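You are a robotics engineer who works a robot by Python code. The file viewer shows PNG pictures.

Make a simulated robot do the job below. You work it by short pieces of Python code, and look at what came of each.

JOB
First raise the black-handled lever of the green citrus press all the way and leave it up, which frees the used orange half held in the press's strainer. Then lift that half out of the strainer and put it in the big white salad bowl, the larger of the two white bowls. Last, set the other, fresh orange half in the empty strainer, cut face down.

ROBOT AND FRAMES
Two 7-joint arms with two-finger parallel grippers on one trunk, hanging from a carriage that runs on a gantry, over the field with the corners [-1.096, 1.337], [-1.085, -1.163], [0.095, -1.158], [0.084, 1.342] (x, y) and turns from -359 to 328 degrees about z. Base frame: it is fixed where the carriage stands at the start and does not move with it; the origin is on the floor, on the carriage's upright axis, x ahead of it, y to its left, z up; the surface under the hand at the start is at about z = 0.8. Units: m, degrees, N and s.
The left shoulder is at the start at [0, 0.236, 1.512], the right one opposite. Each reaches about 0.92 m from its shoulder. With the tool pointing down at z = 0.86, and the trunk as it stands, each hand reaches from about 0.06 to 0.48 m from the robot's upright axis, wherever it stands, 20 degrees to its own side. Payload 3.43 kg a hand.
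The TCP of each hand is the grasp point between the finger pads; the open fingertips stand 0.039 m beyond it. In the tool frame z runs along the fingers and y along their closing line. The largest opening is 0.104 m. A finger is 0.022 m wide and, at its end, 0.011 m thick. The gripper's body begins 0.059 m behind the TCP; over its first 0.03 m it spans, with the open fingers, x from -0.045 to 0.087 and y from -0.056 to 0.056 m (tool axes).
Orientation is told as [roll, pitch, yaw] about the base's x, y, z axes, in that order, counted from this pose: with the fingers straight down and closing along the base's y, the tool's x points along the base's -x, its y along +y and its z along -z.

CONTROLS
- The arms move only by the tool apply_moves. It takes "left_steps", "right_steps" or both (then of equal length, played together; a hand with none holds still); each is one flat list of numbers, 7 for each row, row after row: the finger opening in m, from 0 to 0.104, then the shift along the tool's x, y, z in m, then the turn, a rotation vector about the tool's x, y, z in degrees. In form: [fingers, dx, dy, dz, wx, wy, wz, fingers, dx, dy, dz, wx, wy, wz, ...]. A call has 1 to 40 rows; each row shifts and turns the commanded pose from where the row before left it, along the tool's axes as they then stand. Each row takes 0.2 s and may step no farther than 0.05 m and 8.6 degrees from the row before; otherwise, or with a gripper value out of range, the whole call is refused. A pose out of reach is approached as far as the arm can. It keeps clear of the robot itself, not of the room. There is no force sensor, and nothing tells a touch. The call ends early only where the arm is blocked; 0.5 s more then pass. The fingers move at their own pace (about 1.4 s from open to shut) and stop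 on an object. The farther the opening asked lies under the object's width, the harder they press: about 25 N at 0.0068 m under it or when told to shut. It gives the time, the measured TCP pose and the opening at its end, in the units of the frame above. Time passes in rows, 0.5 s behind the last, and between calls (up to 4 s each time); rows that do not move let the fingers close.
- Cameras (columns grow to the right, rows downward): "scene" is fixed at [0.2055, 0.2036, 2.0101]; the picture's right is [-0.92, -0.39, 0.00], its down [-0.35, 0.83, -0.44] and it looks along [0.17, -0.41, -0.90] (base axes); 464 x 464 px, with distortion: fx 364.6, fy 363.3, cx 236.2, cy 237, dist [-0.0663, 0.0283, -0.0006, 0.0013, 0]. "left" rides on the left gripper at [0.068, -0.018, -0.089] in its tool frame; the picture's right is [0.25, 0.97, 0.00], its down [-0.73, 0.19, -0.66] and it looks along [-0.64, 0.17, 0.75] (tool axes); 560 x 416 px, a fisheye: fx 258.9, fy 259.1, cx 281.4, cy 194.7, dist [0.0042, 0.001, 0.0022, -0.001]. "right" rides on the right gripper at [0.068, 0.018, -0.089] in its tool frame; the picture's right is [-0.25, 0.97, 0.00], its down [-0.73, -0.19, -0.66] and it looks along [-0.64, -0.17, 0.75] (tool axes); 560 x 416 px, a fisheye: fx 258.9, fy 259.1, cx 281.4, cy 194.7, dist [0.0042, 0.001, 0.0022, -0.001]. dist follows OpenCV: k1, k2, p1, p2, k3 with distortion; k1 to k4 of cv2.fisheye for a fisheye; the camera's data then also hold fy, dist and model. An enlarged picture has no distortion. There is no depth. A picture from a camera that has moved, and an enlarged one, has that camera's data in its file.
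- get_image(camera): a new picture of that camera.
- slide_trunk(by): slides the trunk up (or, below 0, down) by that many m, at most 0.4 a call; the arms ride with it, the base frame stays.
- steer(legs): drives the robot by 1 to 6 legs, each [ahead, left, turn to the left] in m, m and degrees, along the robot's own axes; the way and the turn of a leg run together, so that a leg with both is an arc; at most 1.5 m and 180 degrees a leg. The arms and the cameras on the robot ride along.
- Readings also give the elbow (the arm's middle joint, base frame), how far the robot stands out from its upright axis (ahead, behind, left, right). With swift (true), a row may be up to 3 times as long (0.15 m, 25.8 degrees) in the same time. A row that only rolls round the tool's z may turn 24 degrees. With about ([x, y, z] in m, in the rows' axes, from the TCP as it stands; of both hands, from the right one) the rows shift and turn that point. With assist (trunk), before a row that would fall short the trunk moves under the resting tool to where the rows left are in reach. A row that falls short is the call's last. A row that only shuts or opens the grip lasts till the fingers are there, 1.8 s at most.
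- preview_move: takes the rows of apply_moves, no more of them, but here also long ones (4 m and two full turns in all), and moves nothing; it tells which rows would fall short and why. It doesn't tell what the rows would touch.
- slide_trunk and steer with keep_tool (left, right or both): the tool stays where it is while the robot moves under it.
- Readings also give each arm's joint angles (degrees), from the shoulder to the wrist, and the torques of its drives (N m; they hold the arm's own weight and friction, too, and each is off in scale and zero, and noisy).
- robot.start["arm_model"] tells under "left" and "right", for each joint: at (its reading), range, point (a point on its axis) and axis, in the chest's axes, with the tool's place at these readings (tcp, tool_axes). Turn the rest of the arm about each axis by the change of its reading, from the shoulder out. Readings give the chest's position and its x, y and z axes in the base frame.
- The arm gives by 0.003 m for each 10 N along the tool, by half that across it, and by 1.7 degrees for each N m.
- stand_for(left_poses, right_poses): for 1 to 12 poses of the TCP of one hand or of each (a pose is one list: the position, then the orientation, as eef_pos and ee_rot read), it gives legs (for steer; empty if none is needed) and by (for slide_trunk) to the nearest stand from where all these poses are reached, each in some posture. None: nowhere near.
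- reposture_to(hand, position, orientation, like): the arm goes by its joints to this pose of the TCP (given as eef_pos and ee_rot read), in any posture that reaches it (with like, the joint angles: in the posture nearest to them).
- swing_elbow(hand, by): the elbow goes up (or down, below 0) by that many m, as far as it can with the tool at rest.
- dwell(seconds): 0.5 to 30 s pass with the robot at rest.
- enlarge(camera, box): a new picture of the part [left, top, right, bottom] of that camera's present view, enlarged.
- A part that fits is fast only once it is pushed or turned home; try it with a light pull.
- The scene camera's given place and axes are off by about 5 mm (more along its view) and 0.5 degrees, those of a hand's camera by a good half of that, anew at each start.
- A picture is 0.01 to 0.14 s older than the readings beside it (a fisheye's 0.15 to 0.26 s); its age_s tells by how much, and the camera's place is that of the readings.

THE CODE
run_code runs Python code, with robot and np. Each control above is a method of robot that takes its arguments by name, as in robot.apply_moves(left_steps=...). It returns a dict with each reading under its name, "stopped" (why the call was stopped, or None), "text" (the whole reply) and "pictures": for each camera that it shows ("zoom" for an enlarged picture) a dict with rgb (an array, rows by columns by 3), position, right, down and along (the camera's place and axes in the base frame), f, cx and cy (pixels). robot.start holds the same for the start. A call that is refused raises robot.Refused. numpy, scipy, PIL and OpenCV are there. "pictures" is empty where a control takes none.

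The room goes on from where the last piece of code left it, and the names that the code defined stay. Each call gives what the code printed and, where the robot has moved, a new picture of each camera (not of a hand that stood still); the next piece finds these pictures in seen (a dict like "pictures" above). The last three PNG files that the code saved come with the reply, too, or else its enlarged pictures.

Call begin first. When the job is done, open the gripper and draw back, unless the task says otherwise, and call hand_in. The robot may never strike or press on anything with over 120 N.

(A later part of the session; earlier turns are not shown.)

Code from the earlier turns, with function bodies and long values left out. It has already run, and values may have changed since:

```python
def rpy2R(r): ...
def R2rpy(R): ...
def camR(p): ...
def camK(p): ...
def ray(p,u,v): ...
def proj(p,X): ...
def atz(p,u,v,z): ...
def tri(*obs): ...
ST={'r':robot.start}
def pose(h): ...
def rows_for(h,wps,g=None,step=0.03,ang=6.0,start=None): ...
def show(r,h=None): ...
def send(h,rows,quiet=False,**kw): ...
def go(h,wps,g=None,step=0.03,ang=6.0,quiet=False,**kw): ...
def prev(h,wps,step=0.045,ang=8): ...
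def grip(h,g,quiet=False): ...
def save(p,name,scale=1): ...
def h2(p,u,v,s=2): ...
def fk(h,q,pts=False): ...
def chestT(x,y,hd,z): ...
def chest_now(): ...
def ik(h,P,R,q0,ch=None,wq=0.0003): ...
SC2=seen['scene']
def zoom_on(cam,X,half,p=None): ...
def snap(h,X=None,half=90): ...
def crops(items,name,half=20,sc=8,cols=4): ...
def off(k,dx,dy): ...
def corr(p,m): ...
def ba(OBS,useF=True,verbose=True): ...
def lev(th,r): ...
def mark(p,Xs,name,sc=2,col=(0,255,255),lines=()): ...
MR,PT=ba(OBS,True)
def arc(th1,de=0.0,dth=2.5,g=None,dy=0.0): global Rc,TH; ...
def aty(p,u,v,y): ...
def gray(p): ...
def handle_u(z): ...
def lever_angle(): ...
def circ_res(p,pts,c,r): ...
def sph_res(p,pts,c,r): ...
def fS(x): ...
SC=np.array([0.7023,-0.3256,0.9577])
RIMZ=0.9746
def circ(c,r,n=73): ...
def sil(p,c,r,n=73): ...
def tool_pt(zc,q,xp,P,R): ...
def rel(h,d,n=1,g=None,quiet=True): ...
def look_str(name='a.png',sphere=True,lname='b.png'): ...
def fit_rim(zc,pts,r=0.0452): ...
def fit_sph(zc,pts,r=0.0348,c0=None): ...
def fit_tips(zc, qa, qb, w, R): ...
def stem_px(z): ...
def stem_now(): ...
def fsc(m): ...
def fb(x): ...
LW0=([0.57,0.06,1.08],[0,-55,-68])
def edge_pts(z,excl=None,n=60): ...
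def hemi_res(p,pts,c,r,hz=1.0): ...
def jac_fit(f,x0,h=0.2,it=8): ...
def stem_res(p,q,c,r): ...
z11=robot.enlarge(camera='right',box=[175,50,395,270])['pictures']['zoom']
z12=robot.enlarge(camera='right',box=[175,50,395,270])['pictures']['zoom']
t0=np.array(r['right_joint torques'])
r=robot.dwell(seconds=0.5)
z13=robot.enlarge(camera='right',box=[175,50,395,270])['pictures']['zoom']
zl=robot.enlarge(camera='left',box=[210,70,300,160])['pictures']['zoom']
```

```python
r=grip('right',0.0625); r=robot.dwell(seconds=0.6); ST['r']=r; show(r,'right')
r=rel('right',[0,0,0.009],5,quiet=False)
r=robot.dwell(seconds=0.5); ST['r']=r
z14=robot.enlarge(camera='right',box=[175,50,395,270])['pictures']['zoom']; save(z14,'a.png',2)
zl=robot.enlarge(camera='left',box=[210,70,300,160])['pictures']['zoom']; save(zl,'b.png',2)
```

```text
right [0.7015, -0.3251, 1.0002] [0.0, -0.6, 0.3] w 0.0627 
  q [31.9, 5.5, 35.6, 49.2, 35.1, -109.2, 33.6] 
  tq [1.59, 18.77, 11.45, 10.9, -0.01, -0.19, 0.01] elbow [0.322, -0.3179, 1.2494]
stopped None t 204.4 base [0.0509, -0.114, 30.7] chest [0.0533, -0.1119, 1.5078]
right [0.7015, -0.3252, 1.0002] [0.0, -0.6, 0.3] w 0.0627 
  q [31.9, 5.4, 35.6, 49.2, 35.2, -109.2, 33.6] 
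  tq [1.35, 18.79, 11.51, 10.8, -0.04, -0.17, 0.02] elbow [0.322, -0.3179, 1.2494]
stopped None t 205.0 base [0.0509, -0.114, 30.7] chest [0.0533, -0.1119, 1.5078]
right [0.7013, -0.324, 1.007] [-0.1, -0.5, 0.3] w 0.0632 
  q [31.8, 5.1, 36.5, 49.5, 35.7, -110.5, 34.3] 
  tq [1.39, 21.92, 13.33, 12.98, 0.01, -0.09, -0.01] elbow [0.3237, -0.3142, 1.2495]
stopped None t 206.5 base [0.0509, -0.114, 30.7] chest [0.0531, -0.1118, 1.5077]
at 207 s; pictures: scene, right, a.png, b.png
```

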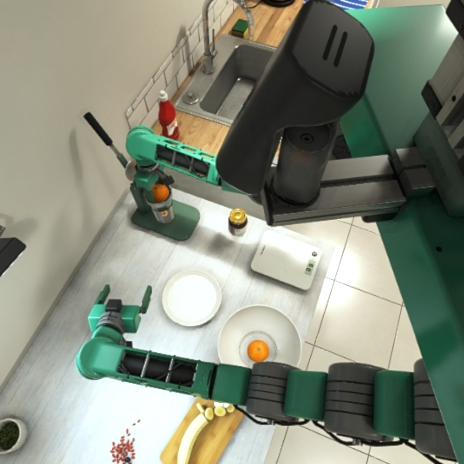

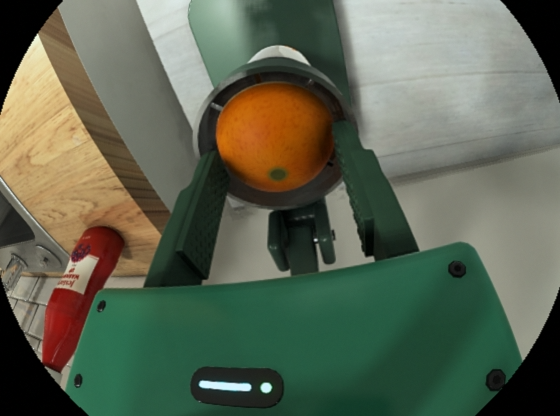

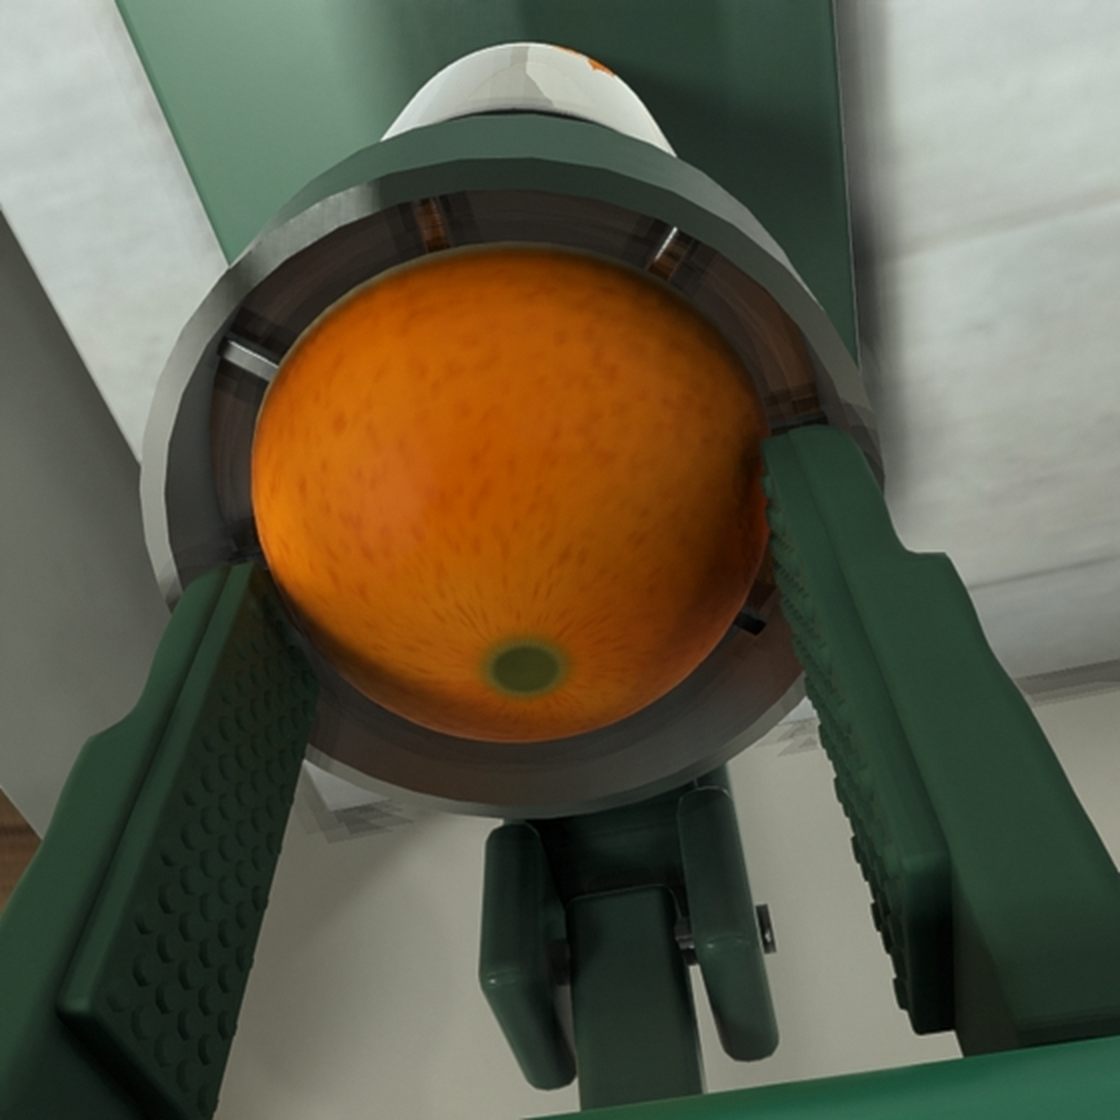

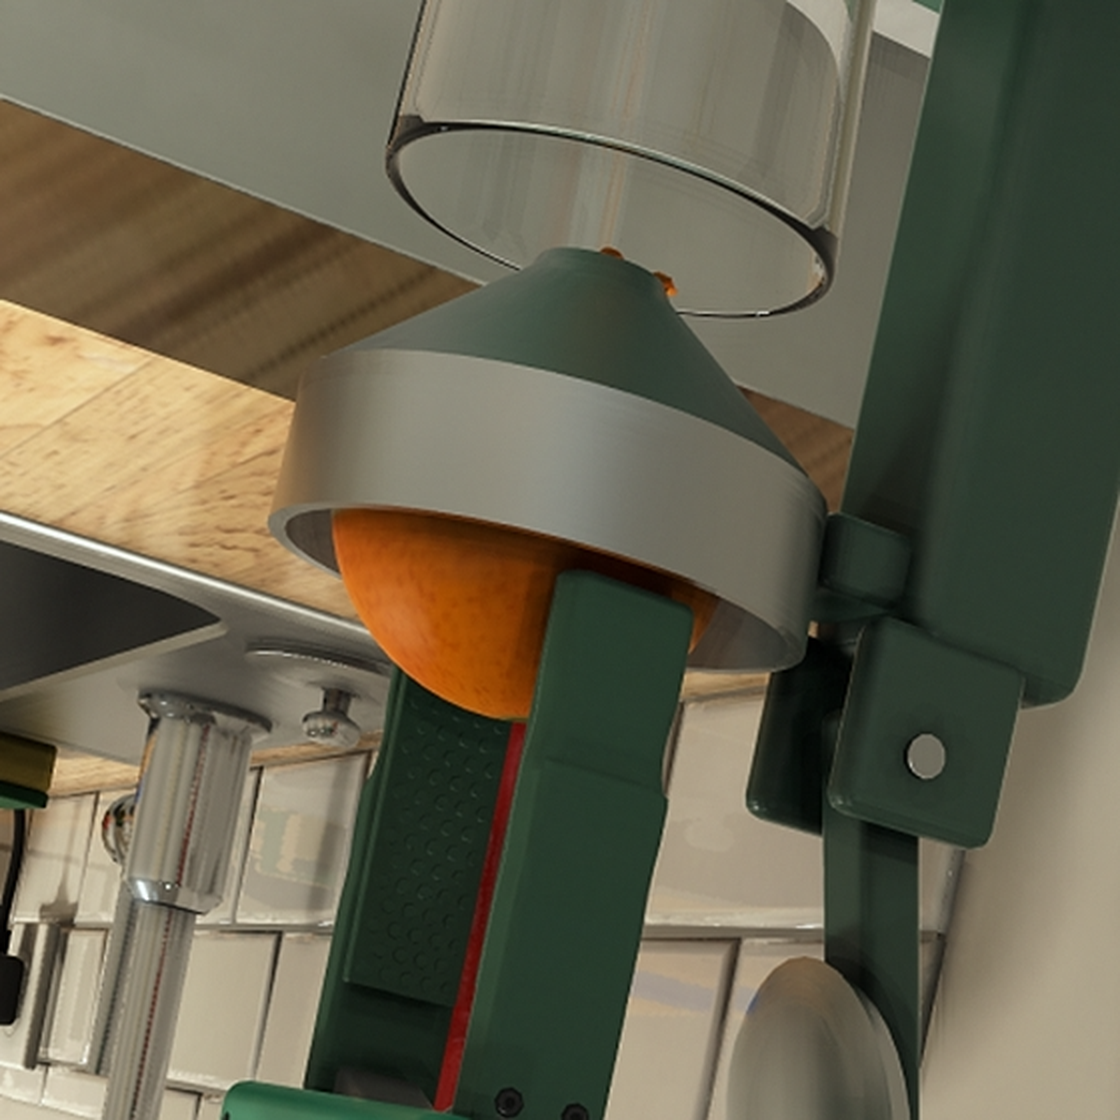

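```python
r=rel('right',[0,0,-0.002],2,quiet=False)
r=grip('right',0.070); r=robot.dwell(seconds=1.0); ST['r']=r; show(r,'right')
r=rel('right',[0,0,0.012],5,quiet=False)
r=robot.dwell(seconds=0.5); ST['r']=r
z15=robot.enlarge(camera='right',box=[175,50,395,270])['pictures']['zoom']; save(z15,'a.png',2)
zl=robot.enlarge(camera='left',box=[210,70,300,160])['pictures']['zoom']; save(zl,'b.png',2)
```

```text
right [0.7013, -0.324, 1.007] [-0.1, -0.5, 0.3] w 0.0632 
  q [31.8, 5.1, 36.5, 49.5, 35.7, -110.5, 34.3] 
  tq [1.36, 21.94, 13.39, 13.14, -0.01, -0.09, 0.04] elbow [0.3237, -0.3142, 1.2495]
stopped None t 207.5 base [0.0509, -0.114, 30.7] chest [0.0531, -0.1118, 1.5078]
right [0.7014, -0.324, 1.0071] [-0.1, -0.5, 0.3] w 0.0701 
  q [31.8, 5.1, 36.5, 49.5, 35.7, -110.4, 34.3] 
  tq [1.25, 21.27, 13.07, 12.74, 0.0, -0.08, 0.03] elbow [0.3237, -0.3142, 1.2495]
stopped None t 208.3 base [0.0509, -0.114, 30.7] chest [0.0531, -0.1118, 1.5078]
right [0.7013, -0.324, 1.007] [-0.1, -0.5, 0.3] w 0.0701 
  q [31.8, 5.1, 36.5, 49.5, 35.7, -110.4, 34.3] 
  tq [1.46, 21.36, 13.05, 12.79, 0.01, -0.06, 0.06] elbow [0.3237, -0.3142, 1.2495]
stopped None t 209.3 base [0.0509, -0.114, 30.7] chest [0.0531, -0.1118, 1.5078]
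right [0.7015, -0.3227, 1.0181] [-0.1, -0.5, 0.3] w 0.0701 
  q [31.7, 4.2, 38.1, 50.3, 36.8, -112.6, 35.5] 
  tq [1.36, 21.81, 13.21, 12.57, 0.02, -0.16, 0.09] elbow [0.3216, -0.3155, 1.2566]
stopped None t 210.9 base [0.0509, -0.114, 30.7] chest [0.0531, -0.1118, 1.5078]
at 211 s; pictures: scene, right, a.png, b.png
```

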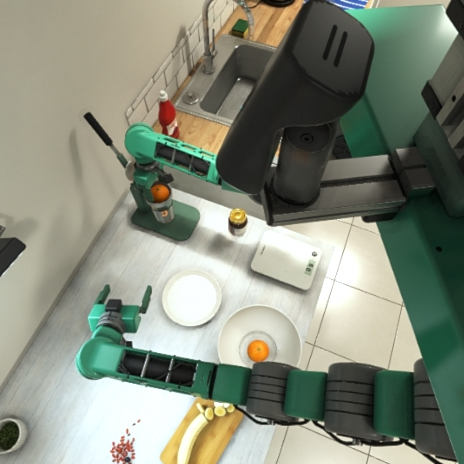

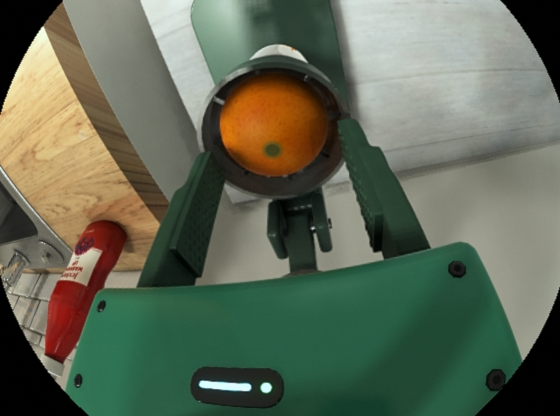

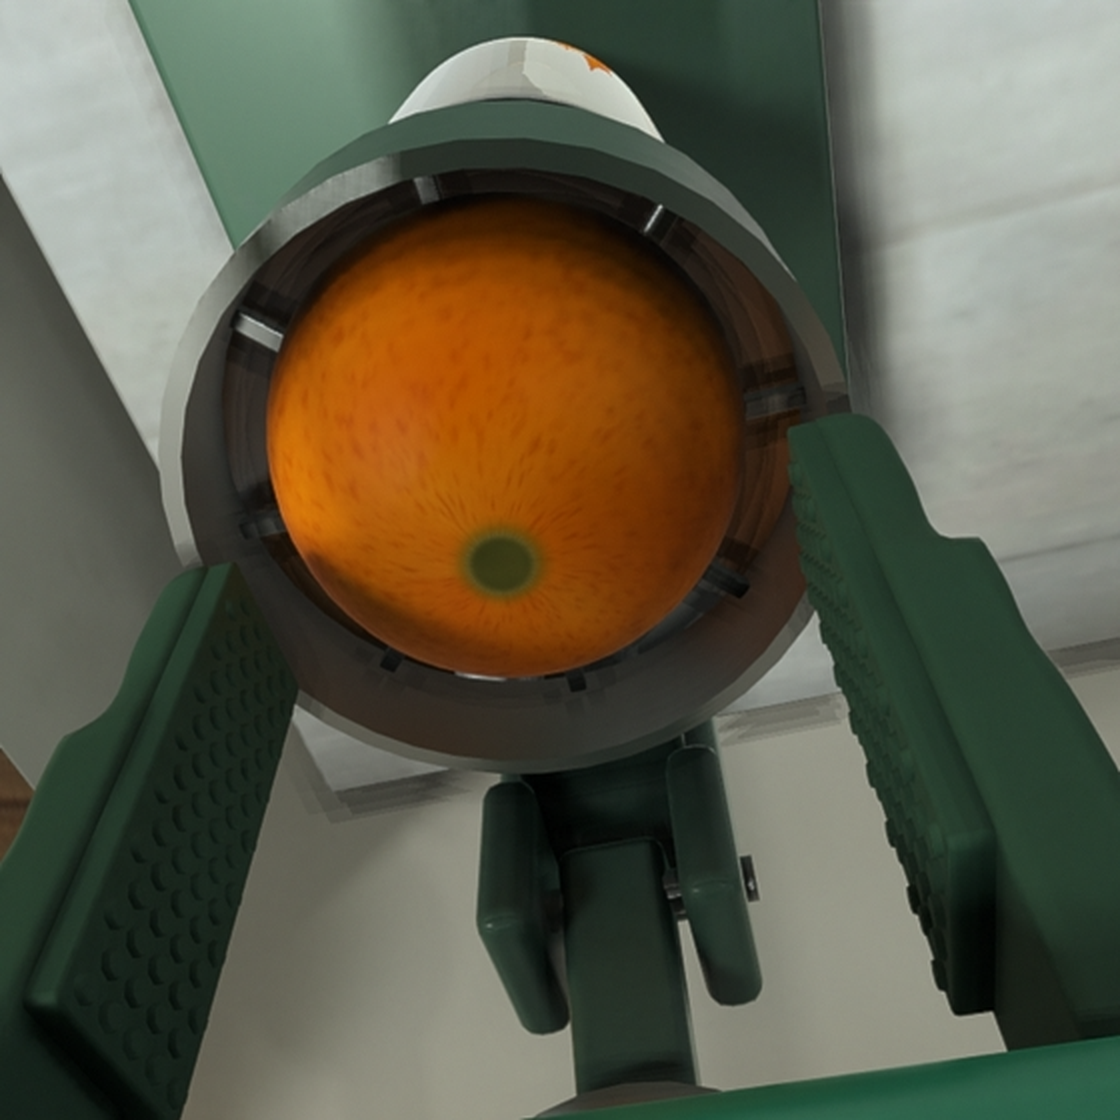

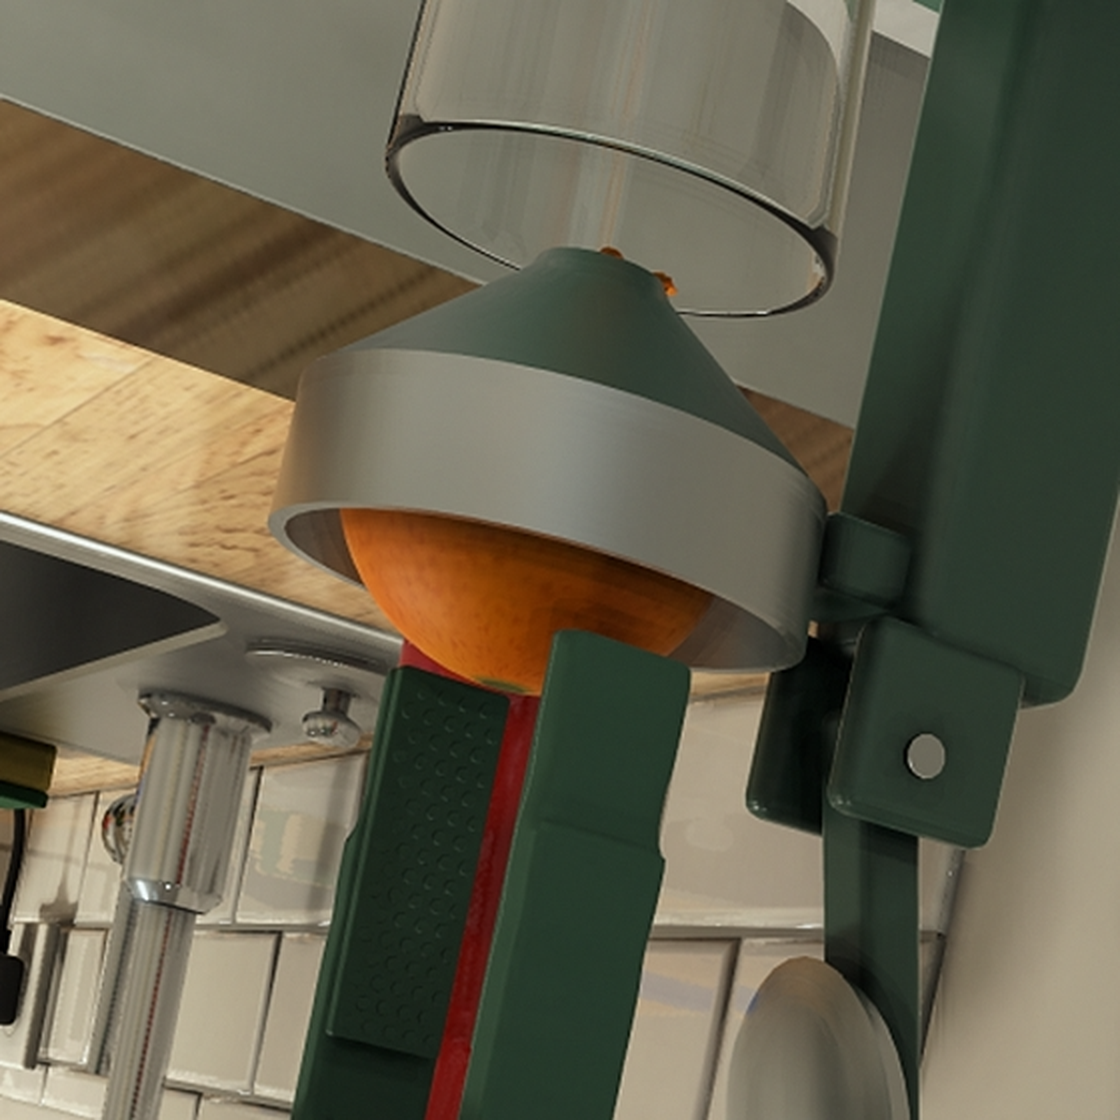

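```python
c15=corr(z15,MR)
rc,e=fit_rim(c15,[(182,470),(196,375),(255,280),(370,197),(505,168),(625,185),(730,240),(810,325),(790,635),(690,725),(540,758),(420,750),(310,700)])
pts=np.array([h2(c15,*a)[1:] for a in [(267,440),(285,345),(360,250),(510,196),(640,235),(720,320),(745,440),(715,565),(620,655),(505,678),(400,652),(310,570)]])
x,e2=jac_fit(lambda x:hemi_res(c15,pts,x/1000,0.0352),[700,-325,957]); print('half - rim centre',x/1000-rc,e2,'stem vs axis',atz(*h2(c15,501,564),x[2]/1000+0.034)-x/1000)
r=rel('right',[0,0,0.05],5)
r=go('right',[([0.62,-0.325,1.11],[0,-8,0]),([0.50,-0.32,1.15],[0,-25,0])],g=0.104,step=0.02,ang=3)
z,u,a=lever_angle(); print('lever',u,a)
r=go('left',[([0.42,0.22,1.12],[0,-30,-70])],step=0.02,ang=4)
r=robot.dwell(seconds=3); ST['r']=r; show(r)
zr=robot.enlarge(camera='right',box=[170,20,400,250])['pictures']['zoom']; save(zr,'a.png',2)
zs=robot.enlarge(camera='scene',box=[70,95,330,400])['pictures']['zoom']; save(zs,'b.png',2)
S=robot.get_image(camera='scene')['pictures']['scene']
save(np.hstack([SC2['rgb'],S['rgb']]),'c.png',1.6)
```

```text
half - rim centre [-0.0023 -0.0007 -0.019 ] 1.1795819232093168 stem vs axis [-0.0008 -0.0002  0.034 ]
right [0.5012, -0.3166, 1.1513] [-0.1, -24.6, -0.2] w 0.1042 
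  q [31.3, -55.5, 44.6, 121.1, 32.5, -103.3, 31.9] 
  tq [1.51, 2.78, 8.99, 12.93, 0.06, 0.36, 0.08] elbow [0.0448, -0.3102, 1.251]
stopped None t 216.1 base [0.0509, -0.114, 30.7] chest [0.0532, -0.1117, 1.5081]
lever 236.5 107.88599532899494
left [0.4156, 0.2224, 1.1197] [0.2, -30.3, -69.9] w 0.1043 
  q [-3.2, 7.7, 21.2, 79.6, 86.8, -140.9, -32.1] 
  tq [-0.64, 15.8, 15.57, 9.37, 0.63, 0.28, 0.14] elbow [0.0492, 0.1539, 1.2193]
stopped None t 218.9 base [0.0509, -0.114, 30.7] chest [0.0523, -0.1112, 1.5046]
left [0.4157, 0.2219, 1.1195] [0.1, -30.3, -69.9] w 0.1043 
  q [-3.3, 7.8, 21.1, 79.5, 86.8, -141.0, -32.1] 
  tq [-0.27, 15.31, 15.76, 9.72, 0.62, 0.38, 0.09] elbow [0.0492, 0.1539, 1.2193]
right [0.5011, -0.3166, 1.1514] [-0.1, -24.6, -0.2] w 0.1042 
  q [31.3, -55.6, 45.1, 121.3, 32.9, -104.2, 32.3] 
  tq [1.34, 2.39, 8.89, 13.16, 0.01, 0.47, 0.04] elbow [0.0482, -0.3103, 1.2503]
stopped None t 221.9 base [0.0509, -0.114, 30.7] chest [0.0522, -0.1112, 1.5046]
at 222 s; pictures: scene, right, left, a.png, b.png, c.png
```

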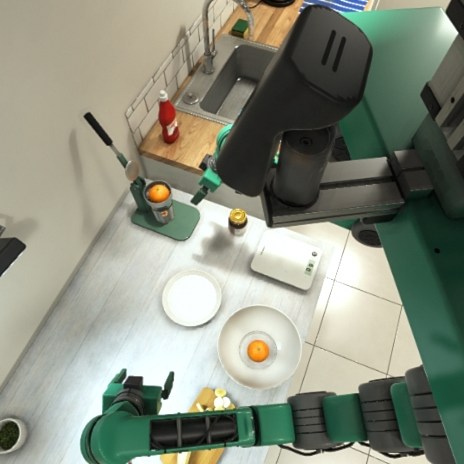

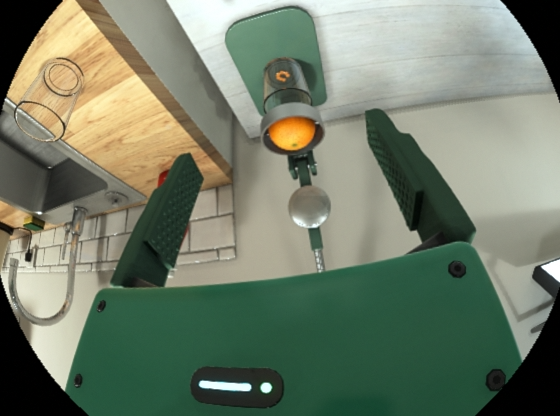

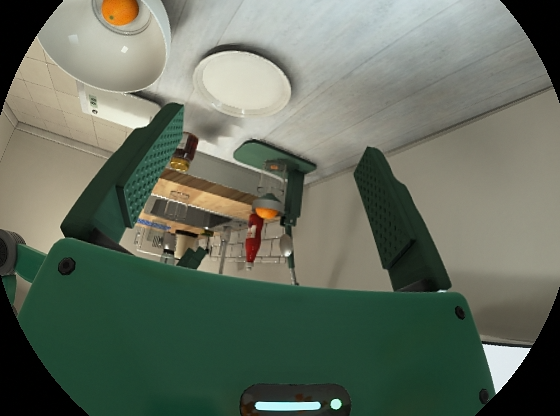

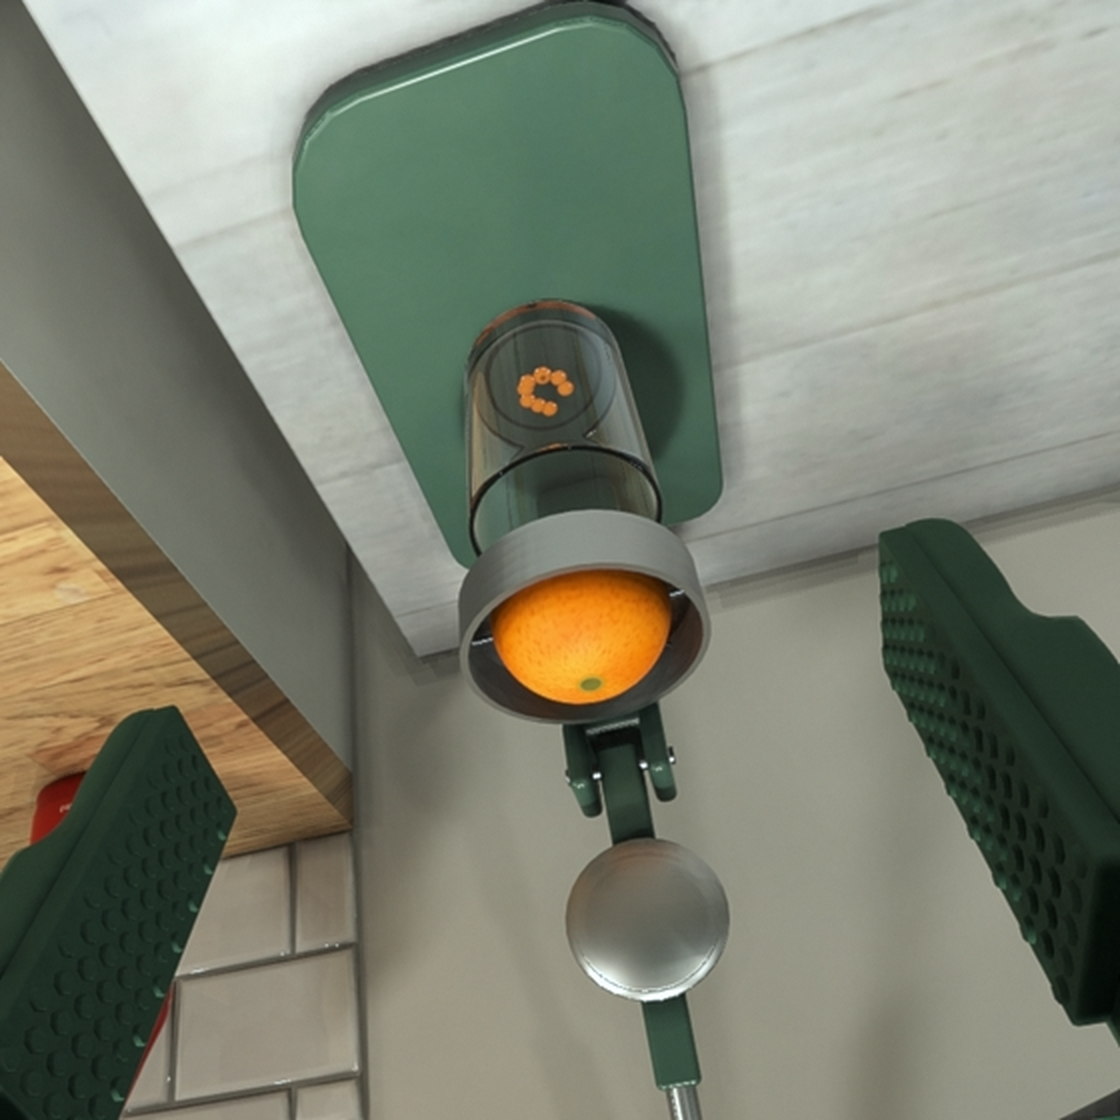

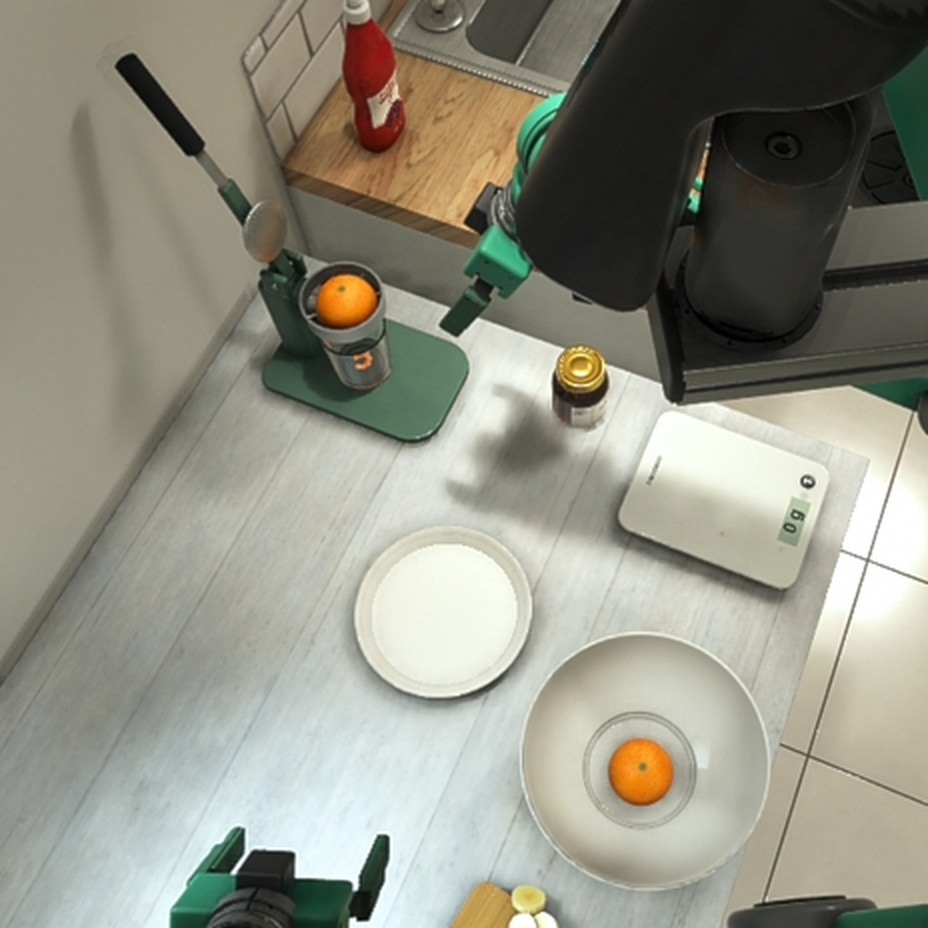

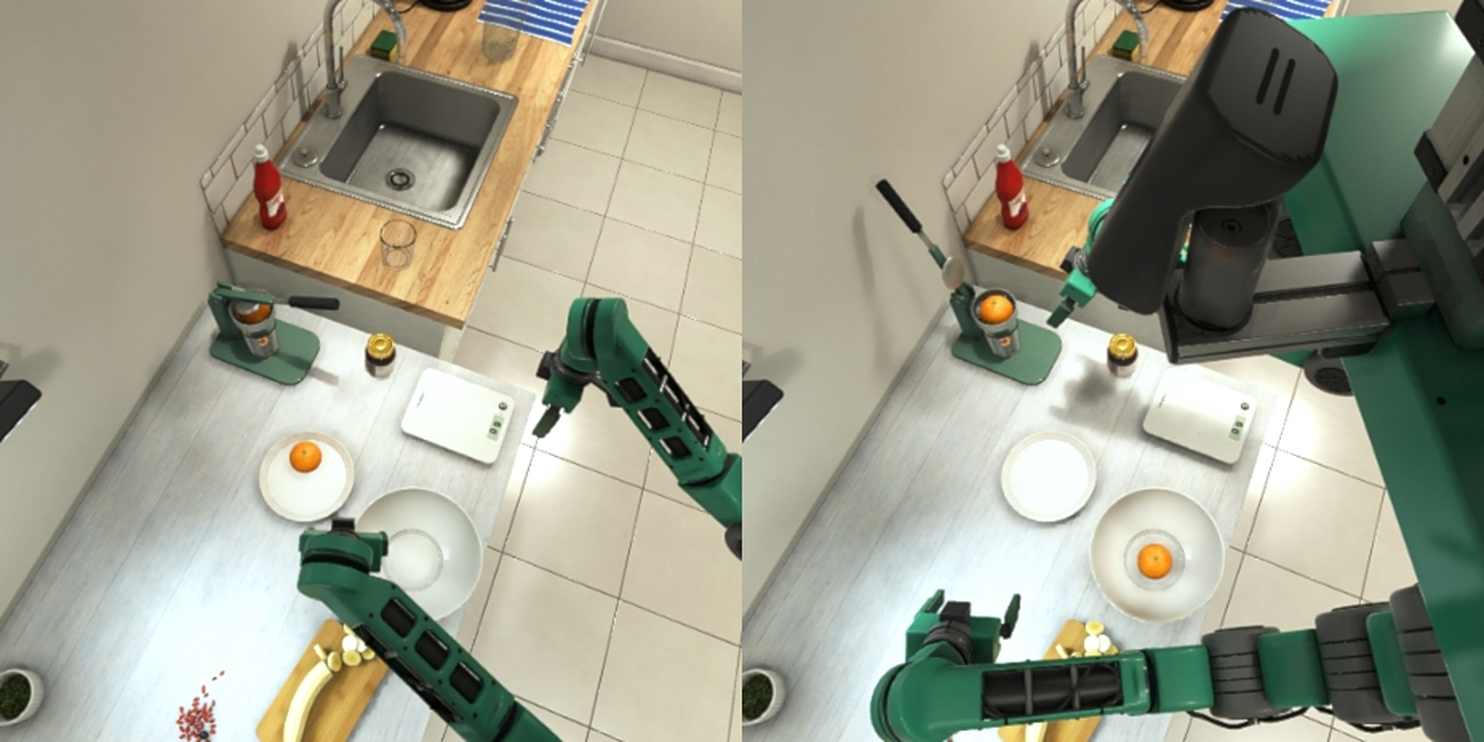

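Request:
hand_in()

```text
Handed in.
```

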